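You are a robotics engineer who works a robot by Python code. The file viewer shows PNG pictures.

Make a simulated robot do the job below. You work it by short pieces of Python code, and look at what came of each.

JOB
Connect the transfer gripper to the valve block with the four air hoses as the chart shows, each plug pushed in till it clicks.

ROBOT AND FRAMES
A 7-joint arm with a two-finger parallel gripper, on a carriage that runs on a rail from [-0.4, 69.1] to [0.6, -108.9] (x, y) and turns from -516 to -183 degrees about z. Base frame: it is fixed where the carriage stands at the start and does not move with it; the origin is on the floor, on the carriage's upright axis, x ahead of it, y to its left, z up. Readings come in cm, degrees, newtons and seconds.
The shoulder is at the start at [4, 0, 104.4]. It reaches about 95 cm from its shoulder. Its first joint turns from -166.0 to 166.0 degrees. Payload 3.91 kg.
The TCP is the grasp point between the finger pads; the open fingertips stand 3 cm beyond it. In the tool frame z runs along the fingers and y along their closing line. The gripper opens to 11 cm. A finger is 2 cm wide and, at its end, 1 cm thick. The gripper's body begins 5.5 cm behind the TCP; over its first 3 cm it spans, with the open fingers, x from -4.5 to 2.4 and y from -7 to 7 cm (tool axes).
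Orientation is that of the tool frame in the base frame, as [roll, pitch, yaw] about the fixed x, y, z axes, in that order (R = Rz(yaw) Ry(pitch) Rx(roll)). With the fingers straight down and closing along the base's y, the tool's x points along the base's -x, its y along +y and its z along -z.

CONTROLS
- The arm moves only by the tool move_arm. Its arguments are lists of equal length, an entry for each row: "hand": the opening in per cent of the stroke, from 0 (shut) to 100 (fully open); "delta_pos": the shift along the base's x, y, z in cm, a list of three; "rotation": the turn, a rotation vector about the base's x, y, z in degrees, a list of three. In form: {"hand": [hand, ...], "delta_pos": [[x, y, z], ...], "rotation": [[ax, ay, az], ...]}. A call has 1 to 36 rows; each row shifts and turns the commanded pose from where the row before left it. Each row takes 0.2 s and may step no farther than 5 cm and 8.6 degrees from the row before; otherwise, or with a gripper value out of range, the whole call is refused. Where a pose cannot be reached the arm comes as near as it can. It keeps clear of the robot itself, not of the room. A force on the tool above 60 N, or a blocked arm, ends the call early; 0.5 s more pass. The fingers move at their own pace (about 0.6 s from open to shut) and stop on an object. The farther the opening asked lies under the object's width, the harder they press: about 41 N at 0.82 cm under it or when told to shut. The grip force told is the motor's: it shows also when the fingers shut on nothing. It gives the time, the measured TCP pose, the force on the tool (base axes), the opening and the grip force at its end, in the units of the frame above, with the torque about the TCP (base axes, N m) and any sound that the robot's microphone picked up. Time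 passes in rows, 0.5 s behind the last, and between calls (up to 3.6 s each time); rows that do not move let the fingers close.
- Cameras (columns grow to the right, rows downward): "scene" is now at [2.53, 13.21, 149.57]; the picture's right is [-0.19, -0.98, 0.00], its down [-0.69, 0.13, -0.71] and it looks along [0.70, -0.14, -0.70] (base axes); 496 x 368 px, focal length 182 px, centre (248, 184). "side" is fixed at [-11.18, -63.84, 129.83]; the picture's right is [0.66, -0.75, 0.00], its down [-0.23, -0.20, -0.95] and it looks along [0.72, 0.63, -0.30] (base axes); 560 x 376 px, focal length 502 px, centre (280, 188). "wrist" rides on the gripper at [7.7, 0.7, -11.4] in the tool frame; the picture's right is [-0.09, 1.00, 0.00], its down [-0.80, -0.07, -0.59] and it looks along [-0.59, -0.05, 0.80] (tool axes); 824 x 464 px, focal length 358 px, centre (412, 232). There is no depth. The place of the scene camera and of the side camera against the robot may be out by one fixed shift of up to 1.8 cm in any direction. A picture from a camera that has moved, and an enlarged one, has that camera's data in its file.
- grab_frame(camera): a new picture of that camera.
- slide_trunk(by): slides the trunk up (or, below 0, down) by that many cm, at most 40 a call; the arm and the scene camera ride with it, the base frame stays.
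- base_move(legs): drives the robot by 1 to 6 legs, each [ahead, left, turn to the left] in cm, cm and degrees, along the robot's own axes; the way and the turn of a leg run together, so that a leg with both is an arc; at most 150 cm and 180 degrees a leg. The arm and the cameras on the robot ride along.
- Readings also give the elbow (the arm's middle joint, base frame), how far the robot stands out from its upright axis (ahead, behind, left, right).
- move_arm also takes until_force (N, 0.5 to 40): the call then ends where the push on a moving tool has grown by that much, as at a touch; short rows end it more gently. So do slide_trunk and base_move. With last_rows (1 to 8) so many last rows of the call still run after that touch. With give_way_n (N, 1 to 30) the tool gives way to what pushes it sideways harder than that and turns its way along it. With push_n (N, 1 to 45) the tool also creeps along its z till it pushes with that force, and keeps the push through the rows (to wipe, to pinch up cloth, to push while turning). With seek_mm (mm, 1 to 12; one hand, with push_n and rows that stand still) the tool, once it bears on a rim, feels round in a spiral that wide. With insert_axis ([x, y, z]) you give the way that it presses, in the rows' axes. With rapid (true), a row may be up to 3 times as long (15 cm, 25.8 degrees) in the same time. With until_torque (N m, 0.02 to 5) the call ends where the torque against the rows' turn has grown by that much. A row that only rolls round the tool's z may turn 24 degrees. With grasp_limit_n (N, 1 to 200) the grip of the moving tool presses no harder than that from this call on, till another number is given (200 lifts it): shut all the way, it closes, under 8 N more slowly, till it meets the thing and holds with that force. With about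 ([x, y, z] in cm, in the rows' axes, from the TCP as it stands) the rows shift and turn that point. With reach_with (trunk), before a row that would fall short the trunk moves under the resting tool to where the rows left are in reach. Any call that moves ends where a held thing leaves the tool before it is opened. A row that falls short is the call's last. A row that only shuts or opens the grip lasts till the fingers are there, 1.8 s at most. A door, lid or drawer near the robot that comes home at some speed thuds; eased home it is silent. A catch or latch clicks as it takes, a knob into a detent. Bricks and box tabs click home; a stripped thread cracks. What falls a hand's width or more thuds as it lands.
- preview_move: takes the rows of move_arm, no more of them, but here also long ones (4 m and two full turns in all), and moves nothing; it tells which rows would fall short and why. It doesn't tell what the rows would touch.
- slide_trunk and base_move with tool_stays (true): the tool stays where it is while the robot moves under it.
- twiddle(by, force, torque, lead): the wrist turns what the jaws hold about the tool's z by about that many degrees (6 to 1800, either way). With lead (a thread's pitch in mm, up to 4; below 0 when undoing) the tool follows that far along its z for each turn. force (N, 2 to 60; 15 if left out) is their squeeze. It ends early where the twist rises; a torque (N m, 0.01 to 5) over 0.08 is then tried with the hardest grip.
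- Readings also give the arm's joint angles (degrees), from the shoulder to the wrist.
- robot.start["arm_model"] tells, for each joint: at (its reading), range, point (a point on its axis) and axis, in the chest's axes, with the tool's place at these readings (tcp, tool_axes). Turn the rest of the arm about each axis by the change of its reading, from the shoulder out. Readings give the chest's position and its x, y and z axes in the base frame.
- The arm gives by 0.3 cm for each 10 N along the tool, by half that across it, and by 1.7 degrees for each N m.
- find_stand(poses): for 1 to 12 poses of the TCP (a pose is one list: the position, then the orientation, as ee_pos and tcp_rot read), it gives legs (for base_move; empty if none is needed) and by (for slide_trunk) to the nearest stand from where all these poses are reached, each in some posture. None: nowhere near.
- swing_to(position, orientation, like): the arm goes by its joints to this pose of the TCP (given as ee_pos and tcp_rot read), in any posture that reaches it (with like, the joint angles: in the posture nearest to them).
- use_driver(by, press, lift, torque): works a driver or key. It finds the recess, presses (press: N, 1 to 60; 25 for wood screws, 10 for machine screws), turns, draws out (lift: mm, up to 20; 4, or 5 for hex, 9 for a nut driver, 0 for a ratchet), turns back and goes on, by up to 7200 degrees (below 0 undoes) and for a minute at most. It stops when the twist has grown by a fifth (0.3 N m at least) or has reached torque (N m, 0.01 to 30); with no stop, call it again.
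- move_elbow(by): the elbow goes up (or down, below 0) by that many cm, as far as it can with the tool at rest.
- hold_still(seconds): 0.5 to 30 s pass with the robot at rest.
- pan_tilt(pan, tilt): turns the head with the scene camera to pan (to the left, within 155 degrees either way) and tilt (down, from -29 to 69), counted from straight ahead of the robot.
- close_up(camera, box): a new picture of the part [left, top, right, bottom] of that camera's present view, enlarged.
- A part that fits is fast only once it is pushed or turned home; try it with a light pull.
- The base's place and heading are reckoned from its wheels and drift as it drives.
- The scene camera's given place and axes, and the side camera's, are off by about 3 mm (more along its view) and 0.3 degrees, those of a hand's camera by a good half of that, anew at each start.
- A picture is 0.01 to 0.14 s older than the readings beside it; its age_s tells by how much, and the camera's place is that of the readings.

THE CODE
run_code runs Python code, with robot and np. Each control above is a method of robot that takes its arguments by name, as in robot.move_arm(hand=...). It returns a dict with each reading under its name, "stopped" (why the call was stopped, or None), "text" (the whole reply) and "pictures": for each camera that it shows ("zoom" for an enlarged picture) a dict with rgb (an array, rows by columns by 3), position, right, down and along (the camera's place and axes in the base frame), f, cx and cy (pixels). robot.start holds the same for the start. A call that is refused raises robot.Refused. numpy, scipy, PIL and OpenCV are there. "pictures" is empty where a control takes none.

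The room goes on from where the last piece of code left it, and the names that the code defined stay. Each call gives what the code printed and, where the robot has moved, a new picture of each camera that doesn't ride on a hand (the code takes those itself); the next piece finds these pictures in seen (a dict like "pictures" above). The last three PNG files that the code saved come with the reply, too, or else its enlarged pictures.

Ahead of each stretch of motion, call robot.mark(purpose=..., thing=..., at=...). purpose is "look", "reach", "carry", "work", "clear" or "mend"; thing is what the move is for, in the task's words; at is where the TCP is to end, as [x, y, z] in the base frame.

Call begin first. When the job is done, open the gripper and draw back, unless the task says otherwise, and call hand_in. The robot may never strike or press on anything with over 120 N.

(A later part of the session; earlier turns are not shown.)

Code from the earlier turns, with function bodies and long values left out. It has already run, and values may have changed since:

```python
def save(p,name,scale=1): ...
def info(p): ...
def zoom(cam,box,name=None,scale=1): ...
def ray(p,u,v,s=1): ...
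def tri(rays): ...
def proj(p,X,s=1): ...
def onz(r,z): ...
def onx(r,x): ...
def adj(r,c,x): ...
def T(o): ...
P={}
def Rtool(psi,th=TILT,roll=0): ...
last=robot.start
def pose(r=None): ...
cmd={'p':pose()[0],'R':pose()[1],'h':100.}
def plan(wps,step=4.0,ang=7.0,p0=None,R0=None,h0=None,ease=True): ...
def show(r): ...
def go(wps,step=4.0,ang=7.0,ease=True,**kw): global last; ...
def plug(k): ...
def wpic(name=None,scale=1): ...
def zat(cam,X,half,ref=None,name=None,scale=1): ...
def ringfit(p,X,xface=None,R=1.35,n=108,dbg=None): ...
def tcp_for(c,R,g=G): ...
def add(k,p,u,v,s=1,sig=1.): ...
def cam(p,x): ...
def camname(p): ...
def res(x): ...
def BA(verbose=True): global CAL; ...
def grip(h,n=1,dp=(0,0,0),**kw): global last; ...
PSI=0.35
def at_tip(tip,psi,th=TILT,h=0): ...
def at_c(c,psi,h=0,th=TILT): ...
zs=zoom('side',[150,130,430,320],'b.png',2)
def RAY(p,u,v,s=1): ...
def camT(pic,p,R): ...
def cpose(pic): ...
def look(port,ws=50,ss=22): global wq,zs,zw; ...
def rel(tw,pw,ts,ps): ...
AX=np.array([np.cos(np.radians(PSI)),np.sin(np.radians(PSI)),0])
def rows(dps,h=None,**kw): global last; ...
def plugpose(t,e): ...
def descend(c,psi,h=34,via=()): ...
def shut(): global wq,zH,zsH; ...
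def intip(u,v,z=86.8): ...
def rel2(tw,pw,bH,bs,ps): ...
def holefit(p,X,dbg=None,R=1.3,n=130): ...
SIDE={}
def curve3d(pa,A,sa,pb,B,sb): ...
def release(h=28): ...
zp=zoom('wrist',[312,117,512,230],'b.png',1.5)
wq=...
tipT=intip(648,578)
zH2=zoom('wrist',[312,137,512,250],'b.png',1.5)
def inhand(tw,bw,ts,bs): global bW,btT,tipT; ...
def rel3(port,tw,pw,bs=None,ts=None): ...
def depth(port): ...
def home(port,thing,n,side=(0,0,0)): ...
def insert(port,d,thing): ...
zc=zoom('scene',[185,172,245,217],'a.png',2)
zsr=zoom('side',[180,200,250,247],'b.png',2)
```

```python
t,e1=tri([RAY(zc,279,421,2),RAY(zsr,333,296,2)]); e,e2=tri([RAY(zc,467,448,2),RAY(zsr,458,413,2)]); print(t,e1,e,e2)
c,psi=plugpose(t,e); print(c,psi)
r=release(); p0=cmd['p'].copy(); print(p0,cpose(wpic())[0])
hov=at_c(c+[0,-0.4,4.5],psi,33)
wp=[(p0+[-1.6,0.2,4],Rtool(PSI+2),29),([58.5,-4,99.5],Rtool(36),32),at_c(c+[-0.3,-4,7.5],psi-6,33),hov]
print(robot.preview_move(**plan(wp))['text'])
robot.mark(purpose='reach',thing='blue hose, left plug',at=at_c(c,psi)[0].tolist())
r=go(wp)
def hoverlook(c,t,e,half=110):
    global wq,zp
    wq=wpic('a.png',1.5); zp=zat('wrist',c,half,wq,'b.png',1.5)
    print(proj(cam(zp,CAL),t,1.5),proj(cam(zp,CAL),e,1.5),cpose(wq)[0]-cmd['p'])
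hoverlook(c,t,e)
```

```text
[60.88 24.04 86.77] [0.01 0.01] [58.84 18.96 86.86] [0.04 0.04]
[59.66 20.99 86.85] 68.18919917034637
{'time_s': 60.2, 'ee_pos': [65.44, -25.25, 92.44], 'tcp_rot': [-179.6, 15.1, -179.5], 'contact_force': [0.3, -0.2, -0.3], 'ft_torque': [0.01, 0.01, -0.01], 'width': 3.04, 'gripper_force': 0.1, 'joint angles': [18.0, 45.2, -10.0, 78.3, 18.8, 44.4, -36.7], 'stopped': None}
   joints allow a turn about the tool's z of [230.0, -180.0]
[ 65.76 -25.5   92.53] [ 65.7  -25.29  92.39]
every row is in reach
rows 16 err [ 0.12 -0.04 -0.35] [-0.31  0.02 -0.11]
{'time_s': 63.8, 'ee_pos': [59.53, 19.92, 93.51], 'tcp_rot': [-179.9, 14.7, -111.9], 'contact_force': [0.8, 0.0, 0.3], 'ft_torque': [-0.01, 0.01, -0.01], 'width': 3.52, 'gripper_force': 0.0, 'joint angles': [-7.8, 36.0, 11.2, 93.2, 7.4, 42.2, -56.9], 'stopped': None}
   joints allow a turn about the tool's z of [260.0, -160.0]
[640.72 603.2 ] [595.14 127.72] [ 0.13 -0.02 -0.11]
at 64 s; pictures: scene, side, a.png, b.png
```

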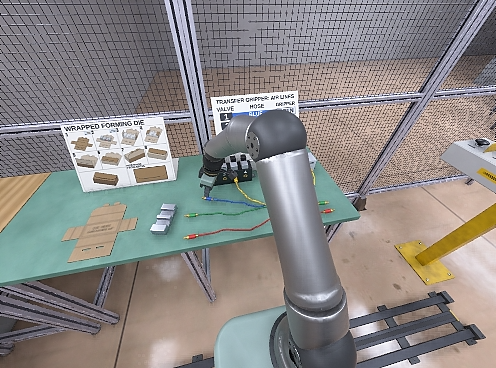

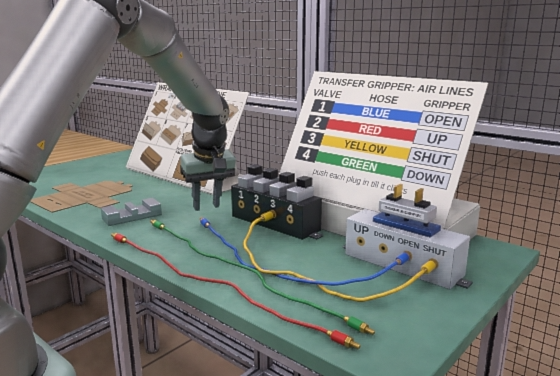

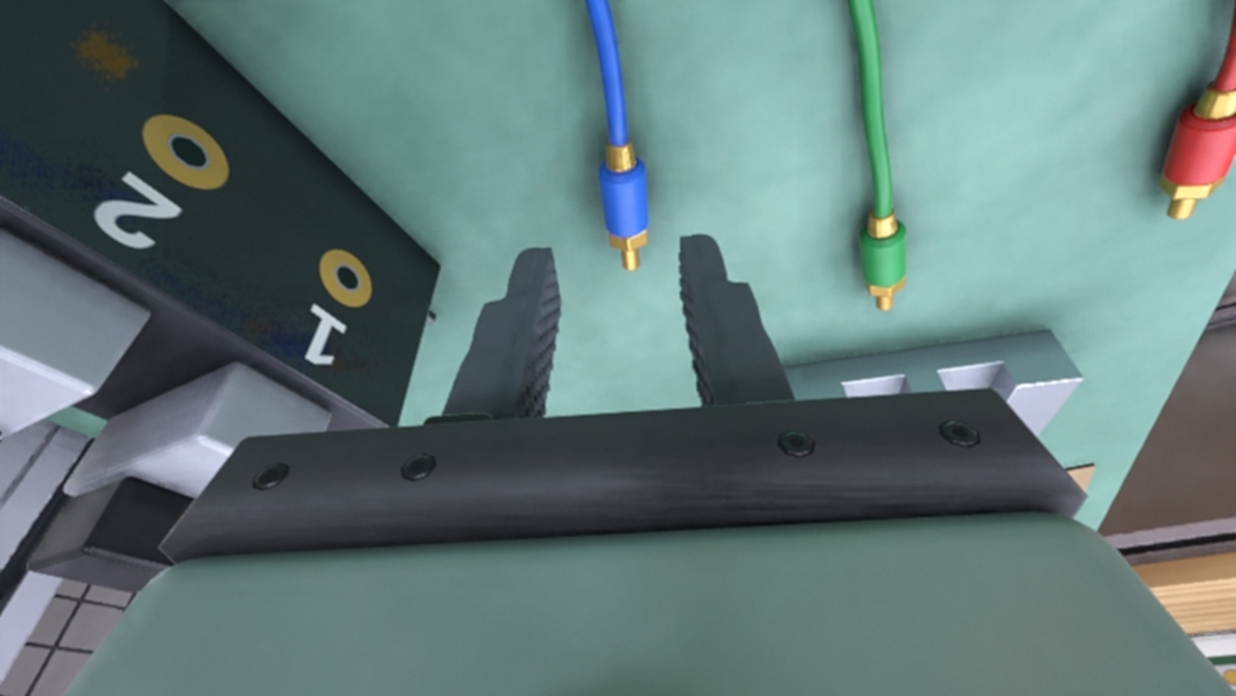

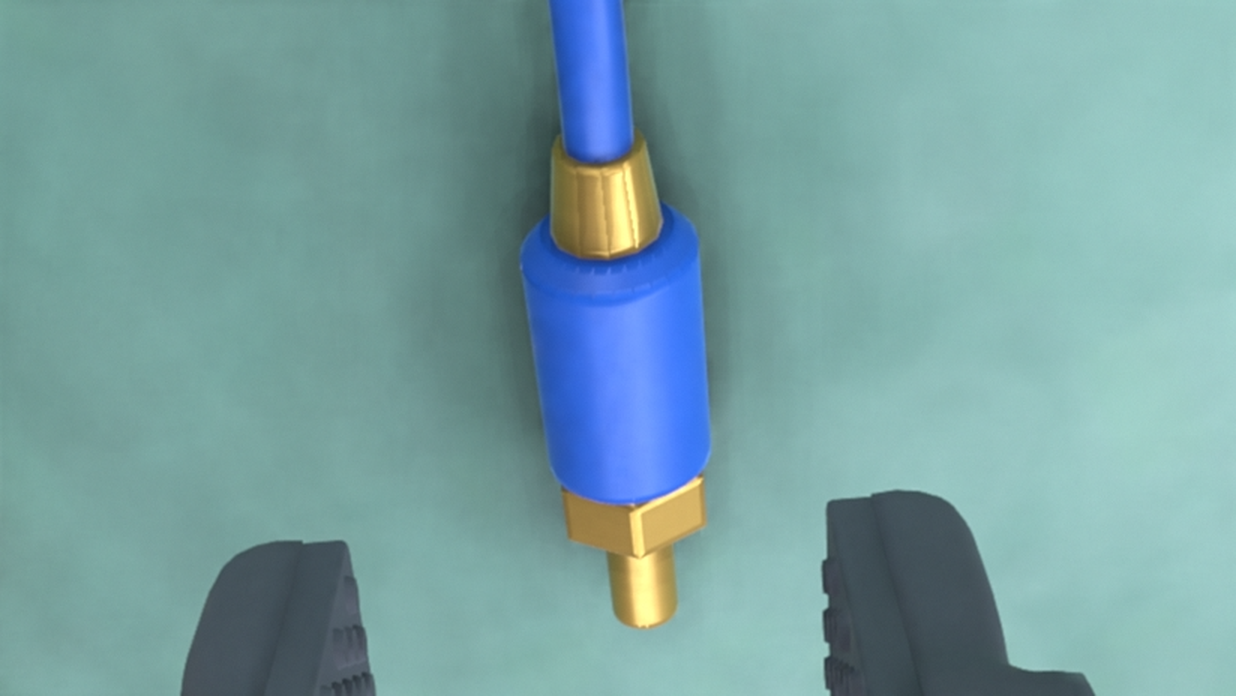

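```python
t=onz(RAY(zp,645,611,1.5),86.8); e=onz(RAY(zp,598,140,1.5),86.8); c,psi=plugpose(t,e); print(t,e,c,psi)
r=descend(c,psi,33)
if not r['stopped']: shut()
```

```text
[60.87 24.13 86.8 ] [58.89 19.1  86.8 ] [59.68 21.1  86.85] 68.4595824357431
rows 5 err [ 0.13  0.02 -0.3 ] [-0.13 -0.05  0.01]
{'time_s': 66.0, 'ee_pos': [59.56, 20.5, 89.04], 'tcp_rot': [-179.9, 14.9, -111.5], 'contact_force': [-0.5, -0.3, 0.0], 'ft_torque': [-0.02, 0.02, -0.01], 'width': 3.52, 'gripper_force': 0.0, 'joint angles': [-8.0, 40.3, 11.5, 94.0, 7.1, 37.2, -57.6], 'stopped': None}
   joints allow a turn about the tool's z of [270.0, -160.0]
{'time_s': 66.6, 'ee_pos': [59.55, 20.5, 89.05], 'tcp_rot': [-179.9, 14.9, -111.5], 'contact_force': [-0.1, -0.3, 1.1], 'ft_torque': [0.02, 0.04, 0.0], 'width': 1.42, 'gripper_force': 40.8, 'joint angles': [-8.0, 40.3, 11.5, 94.1, 7.1, 37.2, -57.6], 'stopped': None}
   mean force [-0.17, 0.03, -0.17]
   joints allow a turn about the tool's z of [270.0, -160.0]
cpose [59.52 20.35 89.06] cmd [59.43 20.48 89.34]
at 67 s; pictures: scene, side, a.png
```

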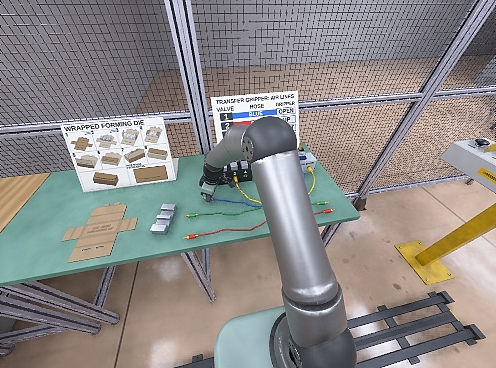

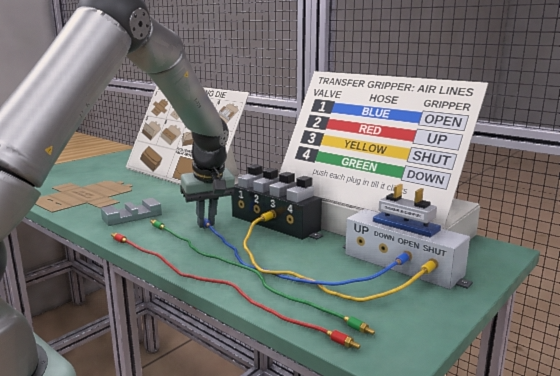

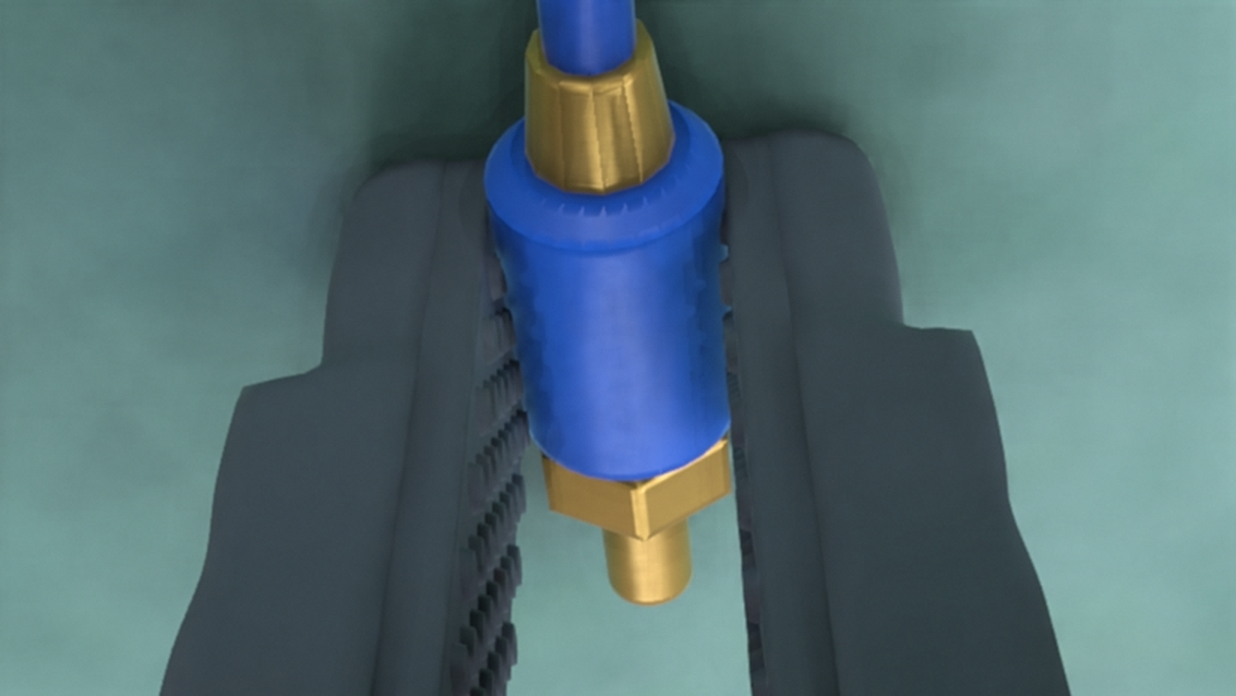

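```python
tipT=intip(650,576,86.75); print(tipT)
pre=at_tip(P['V1']+[-0.8,0,0.15],PSI)
robot.mark(purpose='carry',thing='blue hose, left plug to valve port 1',at=pre[0].tolist())
wp=[at_c([59.4,20.3,89.3],58),at_c([60,18.3,90.6],24),at_tip(P['V1']+[-2.3,0,0.25],2),pre]
r=go(wp,step=2,ang=6.5)
look('V1')
zs2=zoom('side',[140,170,430,365],'c.png',2)
```

```text
[-2.97  0.02  3.17]
rows 11 err [-0.01  0.07  0.04] [ 0.   -0.1   0.25]
{'time_s': 69.2, 'ee_pos': [63.42, 17.53, 92.47], 'tcp_rot': [-180.0, 15.1, -179.4], 'contact_force': [0.5, -0.4, -0.7], 'ft_torque': [0.04, -0.01, 0.07], 'width': 1.41, 'gripper_force': 41.1, 'joint angles': [-31.0, 39.7, -18.8, 90.4, 12.2, 37.6, 8.5], 'stopped': None}
   joints allow a turn about the tool's z of [200.0, -230.0]
tip by pose [67.21 17.55 90.17] port [67.92 17.5  89.99]
wrist: tip [619.63 321.61] port [618.89 372.85]
side: tip [534.61 385.22] port [562.05 385.53]
at 69 s; pictures: scene, side, a.png, b.png, c.png
```

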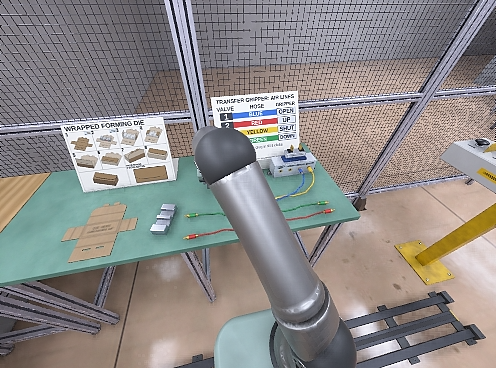

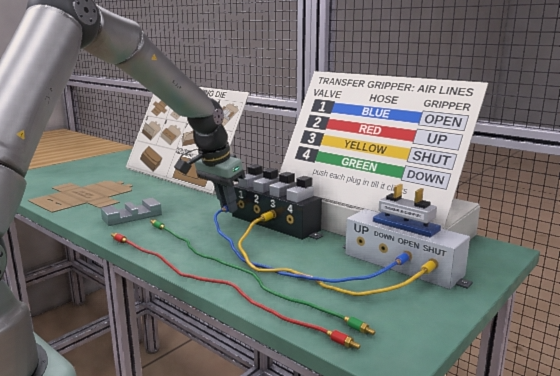

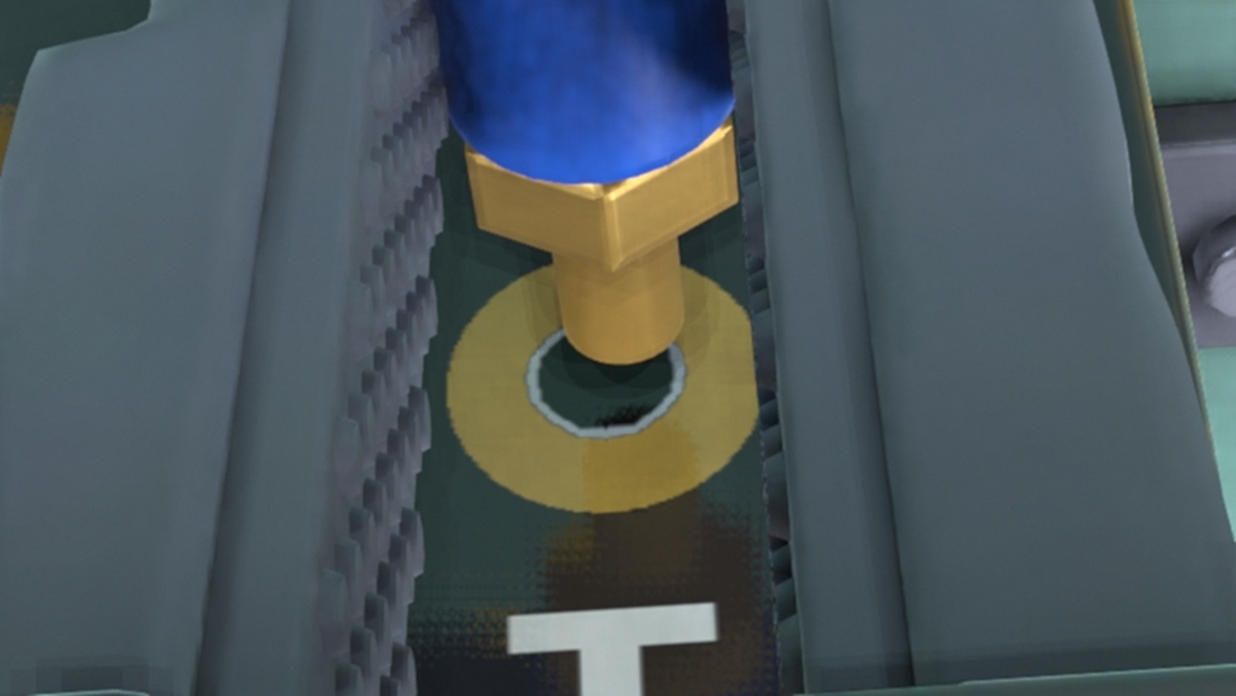

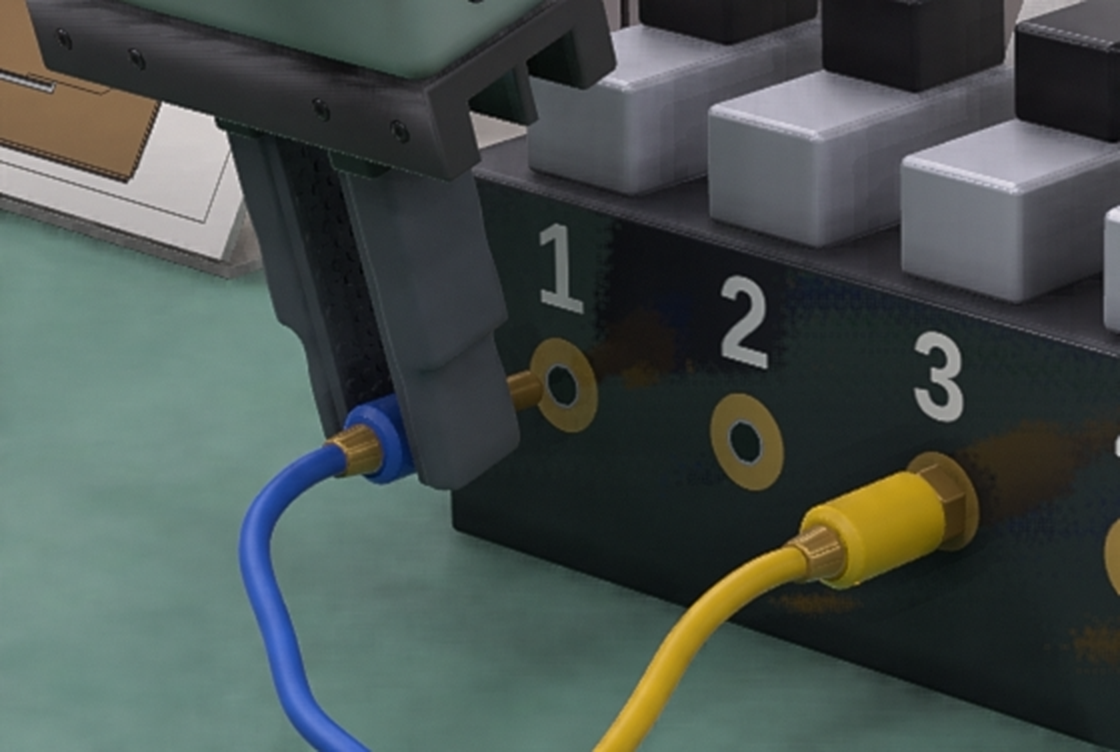

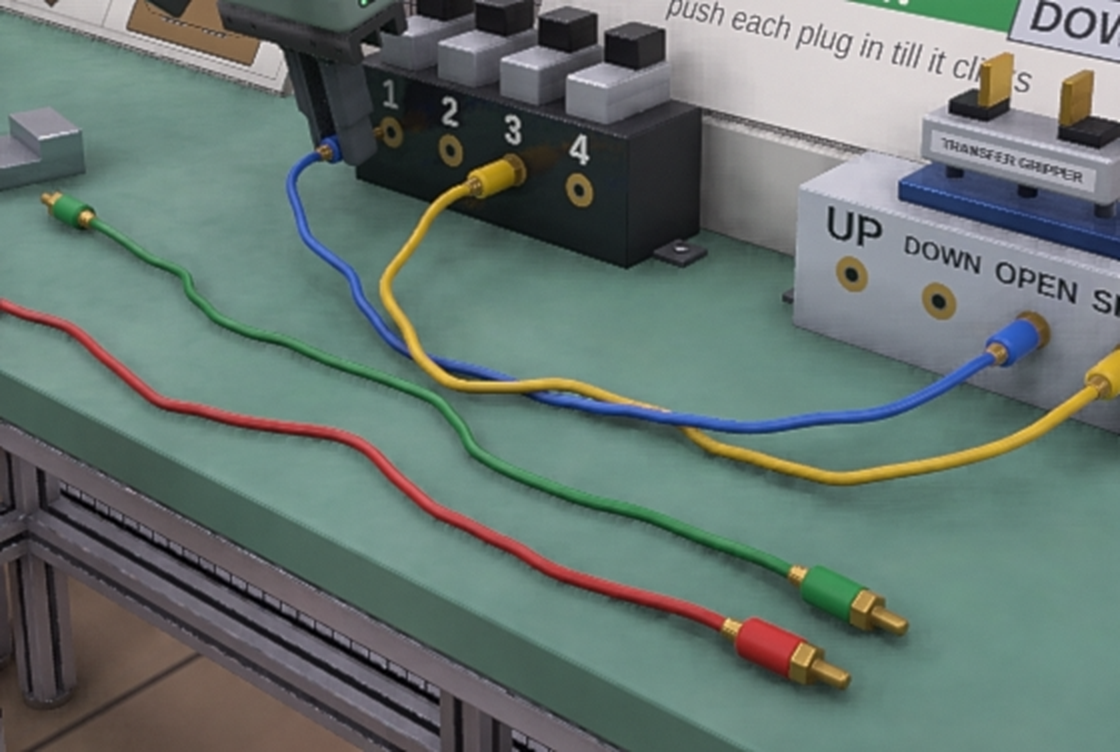

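```python
rel3('V1',(623,328),(607,377),ts=(537,386))
```

```text
port [67.87 17.44 90.02] [0.02 0.02]
by tip [67.3  17.56 90.14] [0.01 0.01] port-tip [ 0.58 -0.13 -0.11]
by grasp [67.24 17.56 90.2 ] port-tip [ 0.64 -0.13 -0.18] [ 0.69 -0.13 -0.19]
at 69 s; pictures: none, as the robot has not moved
```

```python
print(insert('V1',np.array([0.6,-0.12,-0.08]),'blue hose, left plug into valve port 1'))
zsr=zoom('side',[310,285,400,360],'c.png',2)
```

```text
{'time_s': 70.9, 'ee_pos': [64.76, 17.47, 92.29], 'tcp_rot': [-180.0, 15.1, -179.4], 'contact_force': [-2.0, -1.5, 2.3], 'ft_torque': [-0.06, -0.06, 0.0], 'width': 1.41, 'gripper_force': 40.9, 'joint angles': [-30.0, 41.3, -18.5, 87.6, 12.4, 38.7, 8.1], 'stopped': None}
   joints allow a turn about the tool's z of [190.0, -230.0]
depth 0.6180133460843052
{'time_s': 72.5, 'ee_pos': [65.6, 17.51, 92.42], 'tcp_rot': [-179.9, 14.0, -179.6], 'contact_force': [-21.2, -1.8, 2.7], 'ft_torque': [-0.02, 0.29, 0.02], 'width': 1.41, 'gripper_force': 40.7, 'joint angles': [-29.1, 42.9, -18.2, 84.4, 12.5, 41.3, 8.1], 'stopped': None}
   joints allow a turn about the tool's z of [190.0, -220.0]
   heard snap
tip depth 1.2595095007429933
{'time_s': 73.8, 'ee_pos': [65.46, 17.59, 92.27], 'tcp_rot': [180.0, 15.5, -179.6], 'contact_force': [10.6, 1.8, -1.6], 'ft_torque': [0.05, -0.23, 0.11], 'width': 1.41, 'gripper_force': 41.0, 'joint angles': [-29.5, 41.8, -18.3, 86.7, 12.4, 38.5, 8.1], 'stopped': None}
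   joints allow a turn about the tool's z of [190.0, -230.0]
tip by pose [69.16 17.46 90.23] port [67.92 17.5  89.99]
wrist: tip [619.7  436.06] port [609.47 259.91]
side: tip [571.64 370.72] port [526.45 397.33]
True
at 74 s; pictures: scene, side, a.png, b.png, c.png
```

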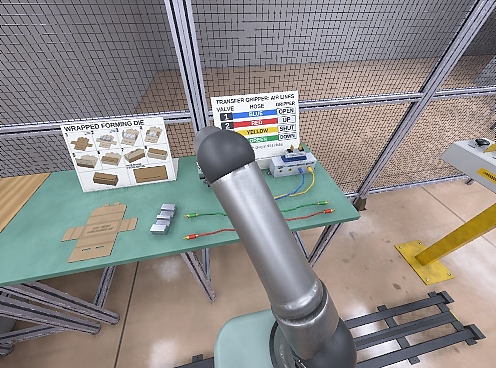

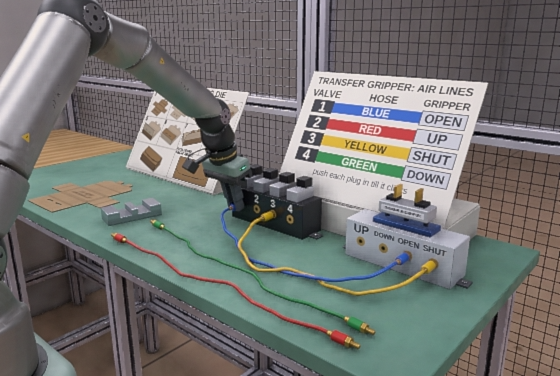

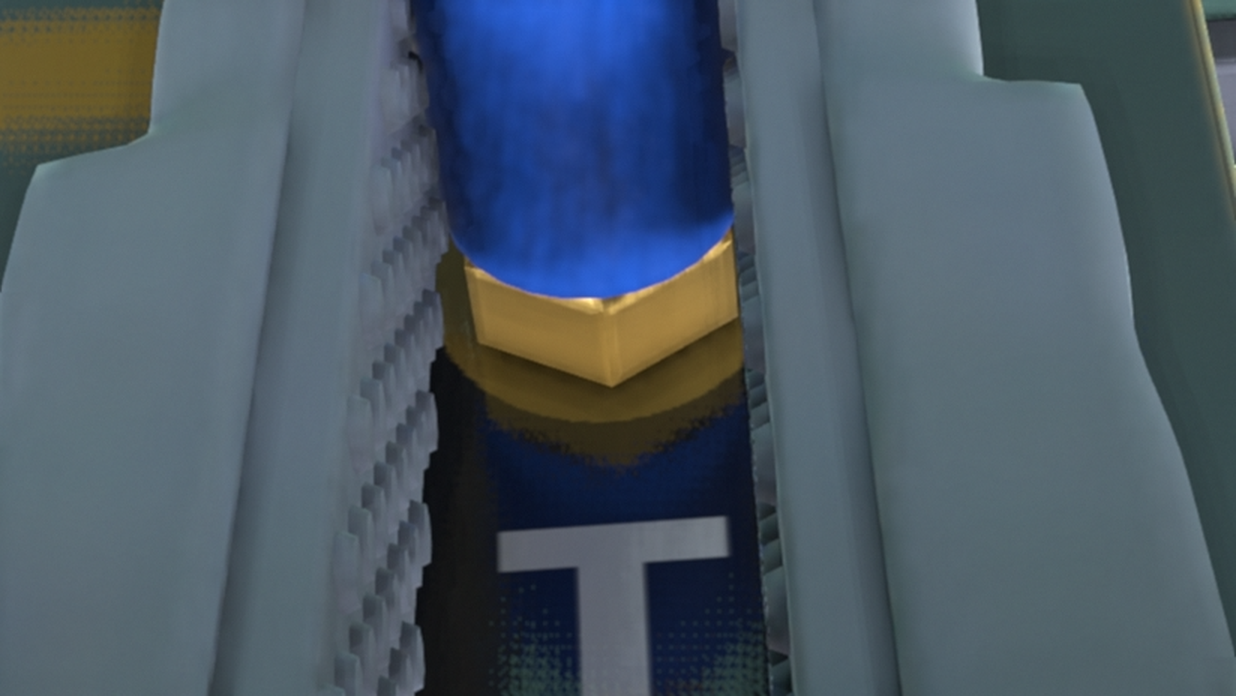

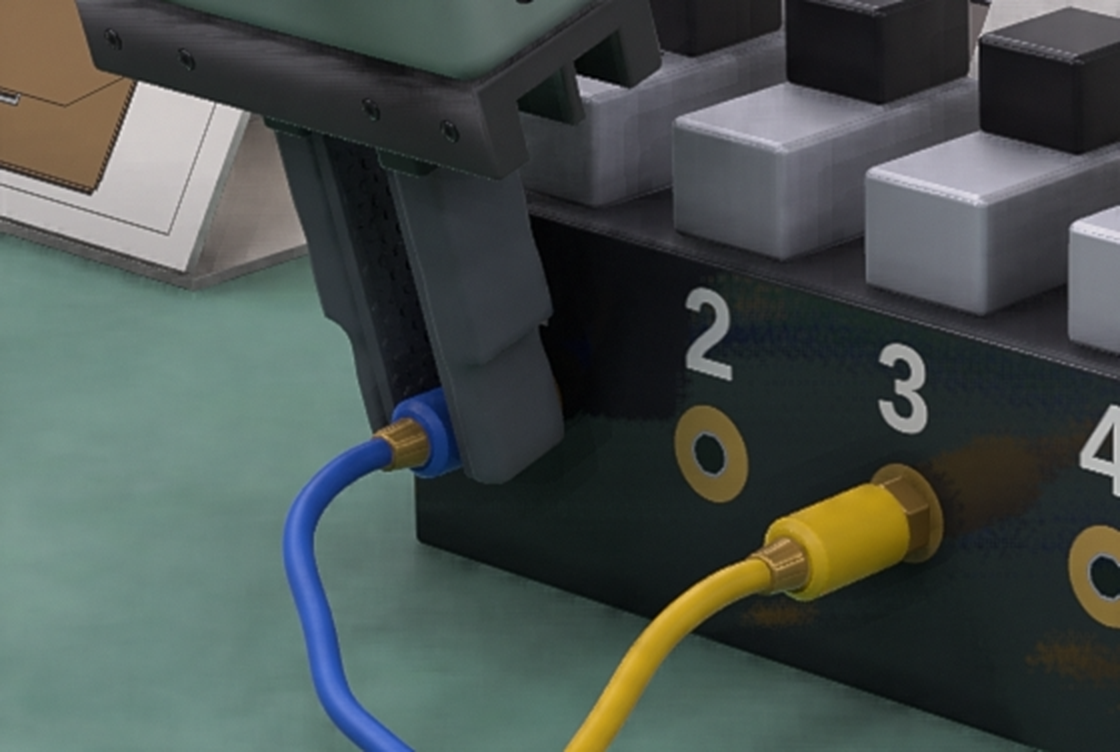

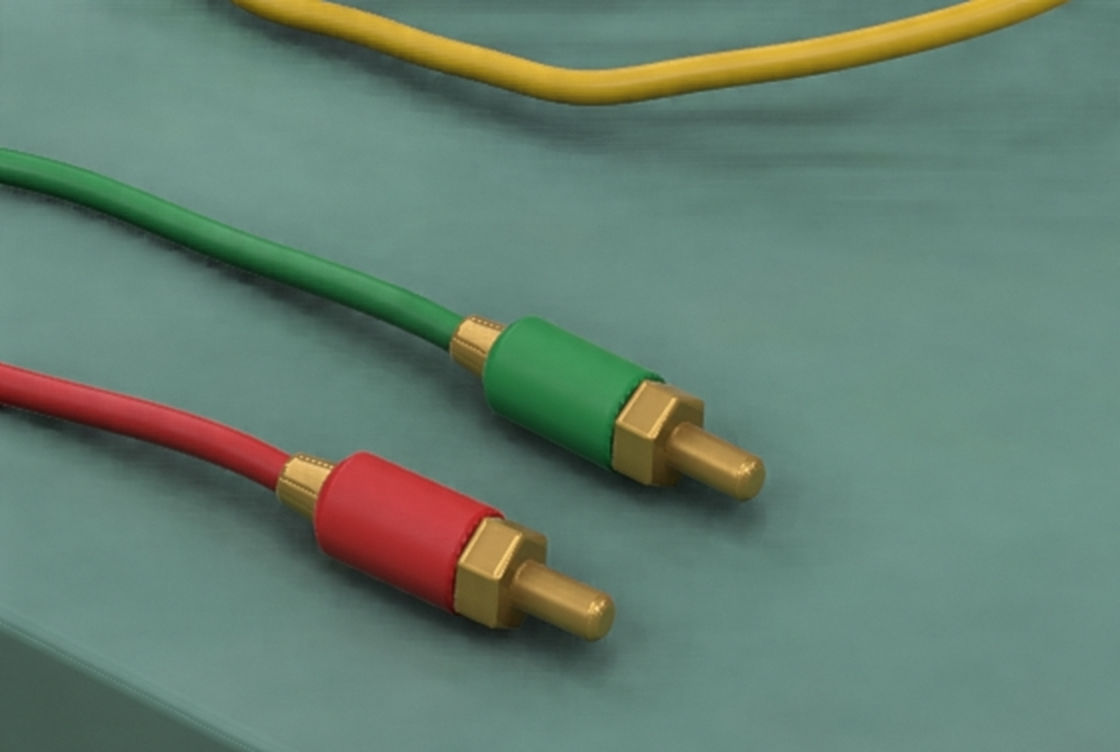

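```python
t=onz(RAY(zsr,753,479,2),86.85); e=onz(RAY(zsr,462,337,2),86.85); print(t,e)
c,psi=plugpose(t,e); print(c,psi)
r=release(); p0=cmd['p'].copy(); print(p0,cpose(wpic())[0])
hov=at_c(c+[0,0.4,4.5],psi,30)
wp=[(p0+[-1.8,-0.2,4],Rtool(PSI-2),29),([54.5,-4,99],Rtool(-48),30),at_c(c+[0.8,4.5,7.5],psi+8,30),hov]
print(robot.preview_move(**plan(wp))['text'])
robot.mark(purpose='reach',thing='green hose, right plug',at=at_c(c,psi)[0].tolist())
r=go(wp)
hoverlook(c,t,e)
```

```text
[ 47.15 -31.34  86.85] [ 47.49 -25.97  86.85]
[ 47.35 -28.11  86.85] -93.6276696864806
{'time_s': 74.4, 'ee_pos': [65.36, 17.34, 92.4], 'tcp_rot': [179.8, 15.1, -179.6], 'contact_force': [-0.1, 0.2, -0.4], 'ft_torque': [0.0, 0.04, 0.02], 'width': 3.04, 'gripper_force': 0.0, 'joint angles': [-29.3, 41.9, -18.1, 86.4, 12.5, 39.0, 7.9], 'stopped': None}
   joints allow a turn about the tool's z of [190.0, -230.0]
[65.38 17.32 92.41] [65.37 17.42 92.39]
every row is in reach
rows 15 err [-0.01  0.16 -0.13] [0.41 0.07 0.1 ]
{'time_s': 77.8, 'ee_pos': [47.39, -26.88, 93.73], 'tcp_rot': [-179.9, 14.6, 86.5], 'contact_force': [0.3, -0.5, 0.4], 'ft_torque': [0.01, -0.01, -0.01], 'width': 3.18, 'gripper_force': 0.1, 'joint angles': [-11.1, 36.7, -49.4, 107.9, 21.3, 41.1, 47.7], 'stopped': None}
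   joints allow a turn about the tool's z of [160.0, -280.0]
[641.92 603.26] [592.17 133.22] [ 0.06 -0.03 -0.02]
at 78 s; pictures: scene, side, a.png, b.png
```

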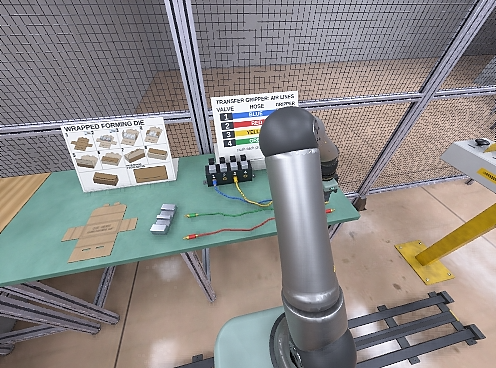

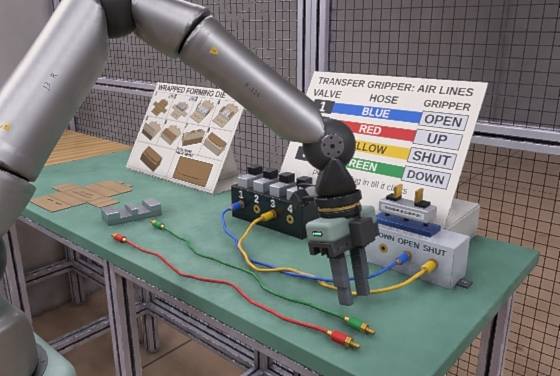

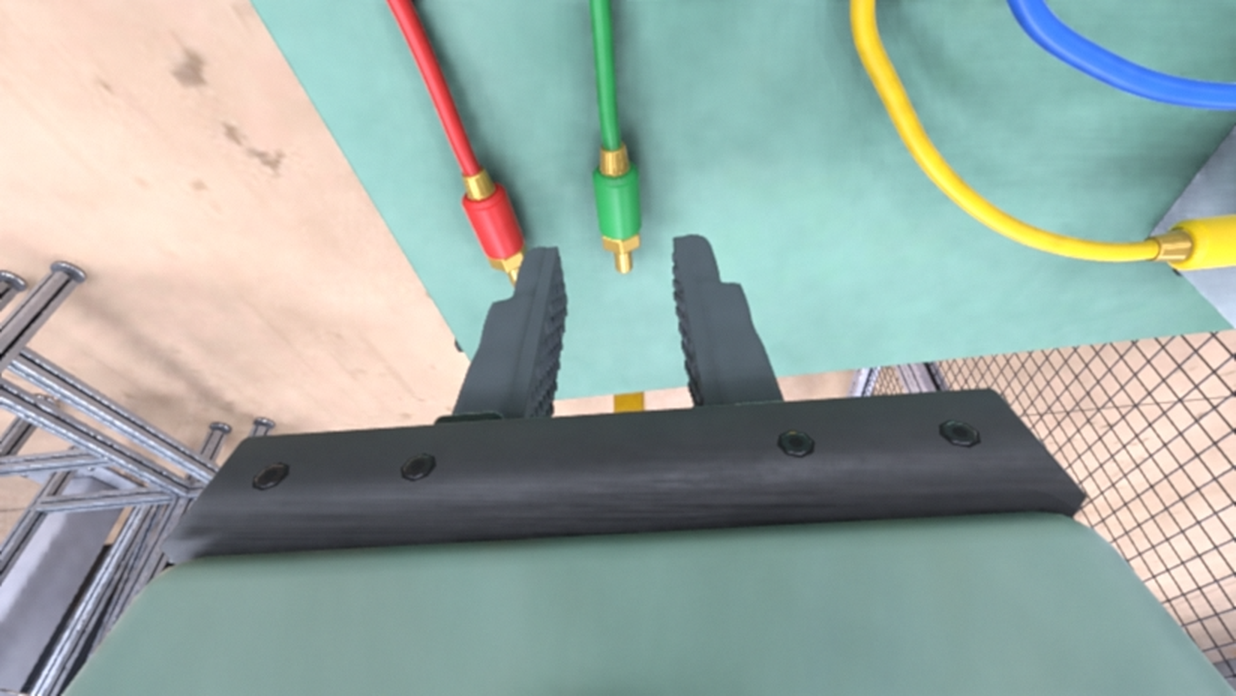

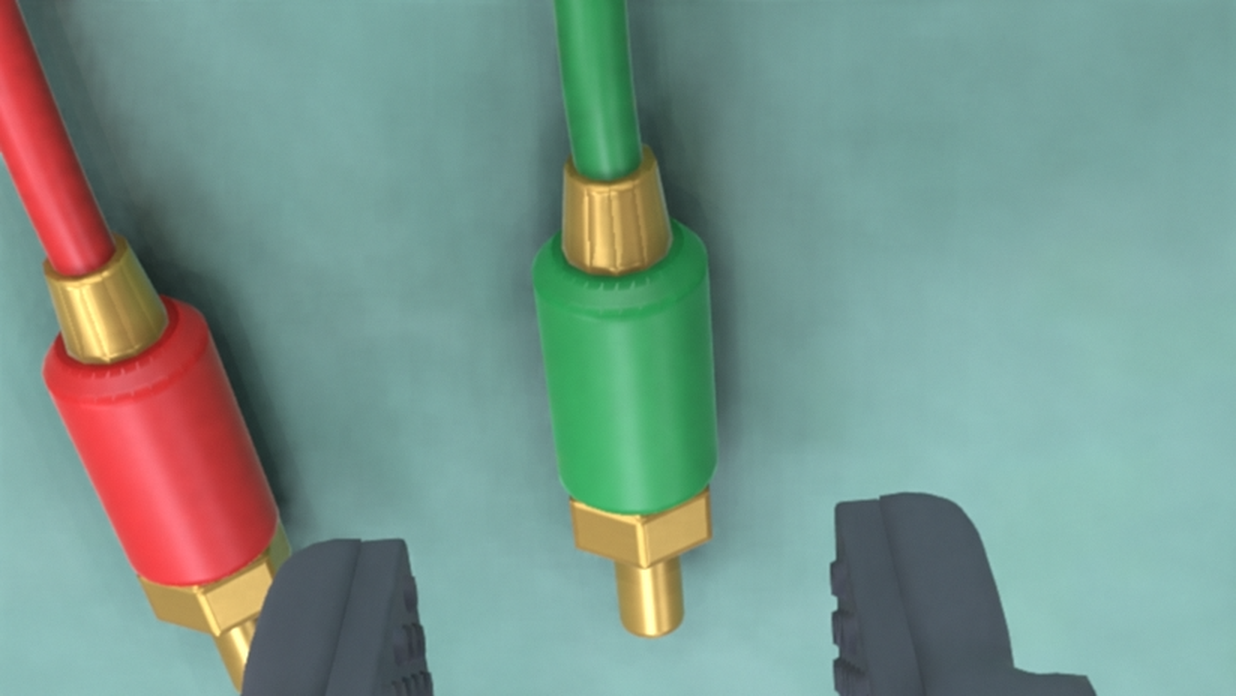

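```python
t=onz(RAY(zp,652,620,1.5),86.85); e=onz(RAY(zp,610,157,1.5),86.85); c,psi=plugpose(t,e); print(t,e,c,psi)
r=descend(c,psi,30)
if not r['stopped']:
    shut()
    if 1.3<last['width']<1.6:
        robot.mark(purpose='carry',thing='green hose, right plug to DOWN',at=at_tip(P['DOWN']+[-0.8,0,0],PSI)[0].tolist())
        r=go([at_c([48.5,-27.6,90.5],-90),at_c([54,-24.5,93.5],-65),at_c([58.5,-21.8,93.3],-25)],step=2.2,ang=6.5)
        wq=wpic(); p_,R_=cpose(wq)
        zsH=zat('side',p_+R_.apply([0,0,2.6]),30,None,'b.png',2); zH2=zoom('wrist',[312,137,512,250],'a.png',1.5)
        zs2=zoom('side',[100,170,430,365],'c.png',2)
```

```text
[ 47.22 -31.6   86.85] [ 47.6  -26.22  86.85] [ 47.45 -28.36  86.85] -94.08658160787824
rows 5 err [ 0.07 -0.03 -0.12] [0.21 0.08 0.06]
{'time_s': 80.2, 'ee_pos': [47.57, -27.72, 89.22], 'tcp_rot': [-179.9, 14.8, 86.0], 'contact_force': [-0.3, -0.4, 0.7], 'ft_torque': [0.0, -0.02, 0.0], 'width': 3.18, 'gripper_force': 0.0, 'joint angles': [-7.3, 41.2, -45.1, 108.2, 24.7, 36.3, 46.2], 'stopped': None}
   joints allow a turn about the tool's z of [160.0, -280.0]
{'time_s': 80.7, 'ee_pos': [47.53, -27.61, 89.23], 'tcp_rot': [-179.9, 14.8, 86.0], 'contact_force': [0.0, 0.4, 0.1], 'ft_torque': [-0.04, 0.02, 0.03], 'width': 1.43, 'gripper_force': 40.9, 'joint angles': [-7.3, 41.1, -45.1, 108.3, 24.7, 36.1, 46.1], 'stopped': None}
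   mean force [0.01, -0.19, 0.12]
   joints allow a turn about the tool's z of [160.0, -280.0]
cpose [ 47.57 -27.65  89.09] cmd [ 47.5  -27.69  89.34]
rows 12 err [ 0.12  0.07 -0.05] [-0.   0.  -0.2]
{'time_s': 83.5, 'ee_pos': [58.01, -21.45, 95.76], 'tcp_rot': [-180.0, 15.0, 154.8], 'contact_force': [0.1, 0.3, 0.4], 'ft_torque': [0.0, -0.03, -0.02], 'width': 1.43, 'gripper_force': 41.2, 'joint angles': [5.6, 31.9, -21.0, 98.7, 16.9, 37.1, -9.2], 'stopped': None}
   joints allow a turn about the tool's z of [210.0, -220.0]
at 84 s; pictures: scene, side, b.png, a.png, c.png
```

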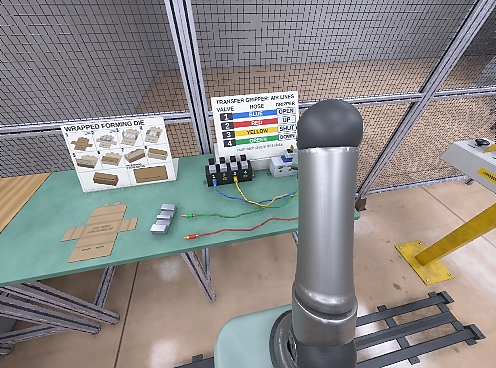

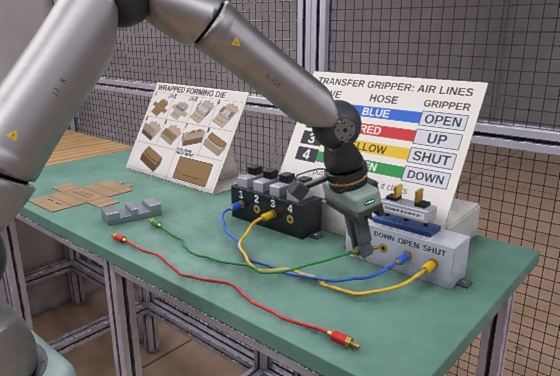

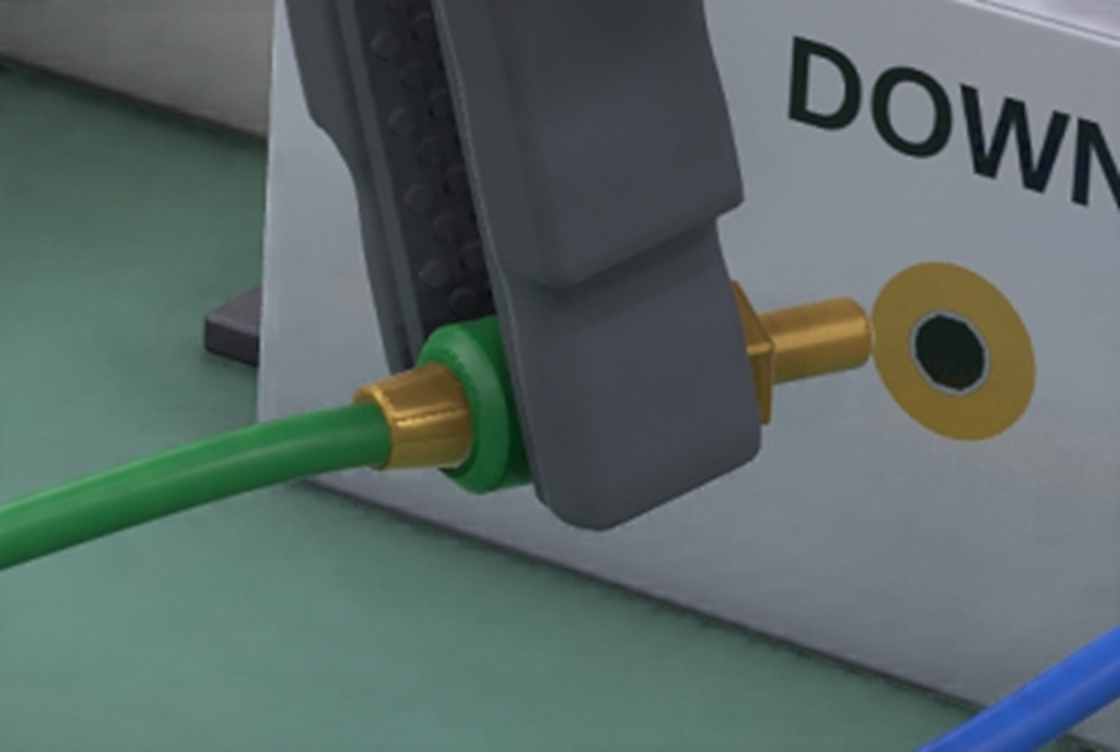

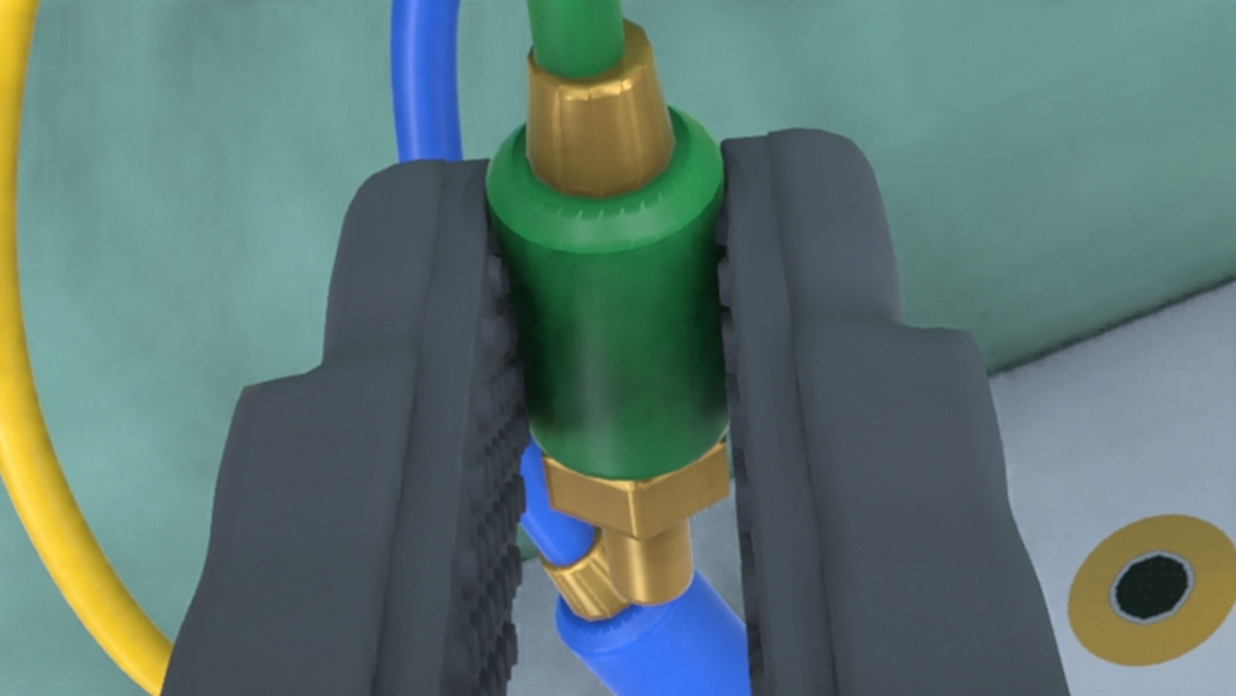

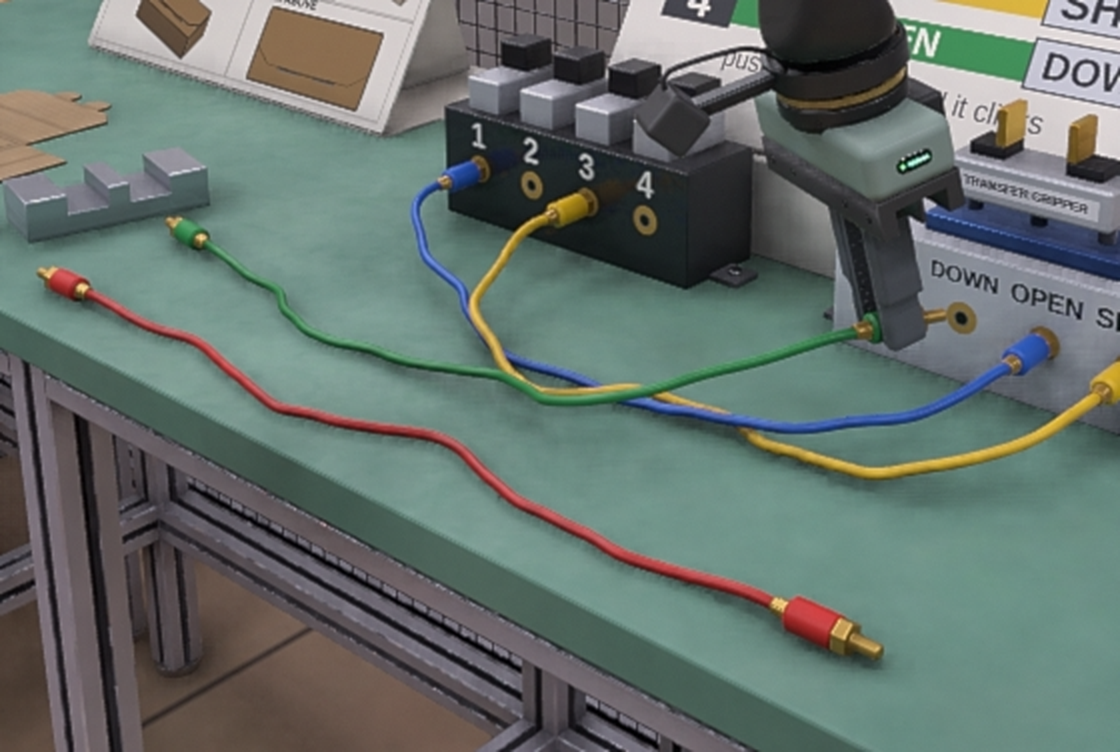

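```python
tipT=intip(650,577,86.8); print(tipT)
inhand((650,577),(590,55),(861,331),(372,428))
print('green left',onz(RAY(zs2,170,221,2),86.8),onz(RAY(zs2,207,244,2),86.8))
pre=at_tip(P['DOWN']+[-0.8,0,0.12],PSI)
r=go([at_c([60.8,-20.7,92],-5),at_tip(P['DOWN']+[-2.2,0,0.4],PSI),pre],step=1.6,ang=6.5)
look('DOWN')
zs2=zoom('side',[100,170,430,365],'c.png',2)
```

```text
[-2.96  0.02  3.15]
tipT [-3.08  0.01  3.22] [0.05 0.05] barb->tip [ 4.83 -2.3  -0.03] 5.352041969796907 [0. 0.] pitch -0.2755473432796793 yawT -0.20456273695373314
green left [52.57 32.47 86.8 ] [51.7  27.03 86.8 ]
rows 7 err [-0.08  0.08 -0.01] [ 0.   -0.3  -0.35]
{'time_s': 85.4, 'ee_pos': [63.5, -20.42, 92.38], 'tcp_rot': [180.0, 15.3, 180.0], 'contact_force': [0.7, 0.1, -0.3], 'ft_torque': [0.01, -0.04, -0.06], 'width': 1.43, 'gripper_force': 40.7, 'joint angles': [14.7, 39.9, -8.7, 88.3, 17.6, 38.9, -33.1], 'stopped': None}
   joints allow a turn about the tool's z of [230.0, -190.0]
tip by pose [ 67.31 -20.47  89.99] port [ 68.13 -20.46  89.98]
wrist: tip [610.95 309.65] port [622.12 393.8 ]
side: tip [559.94 400.49] port [586.01 384.81]
at 85 s; pictures: scene, side, a.png, b.png, c.png
```

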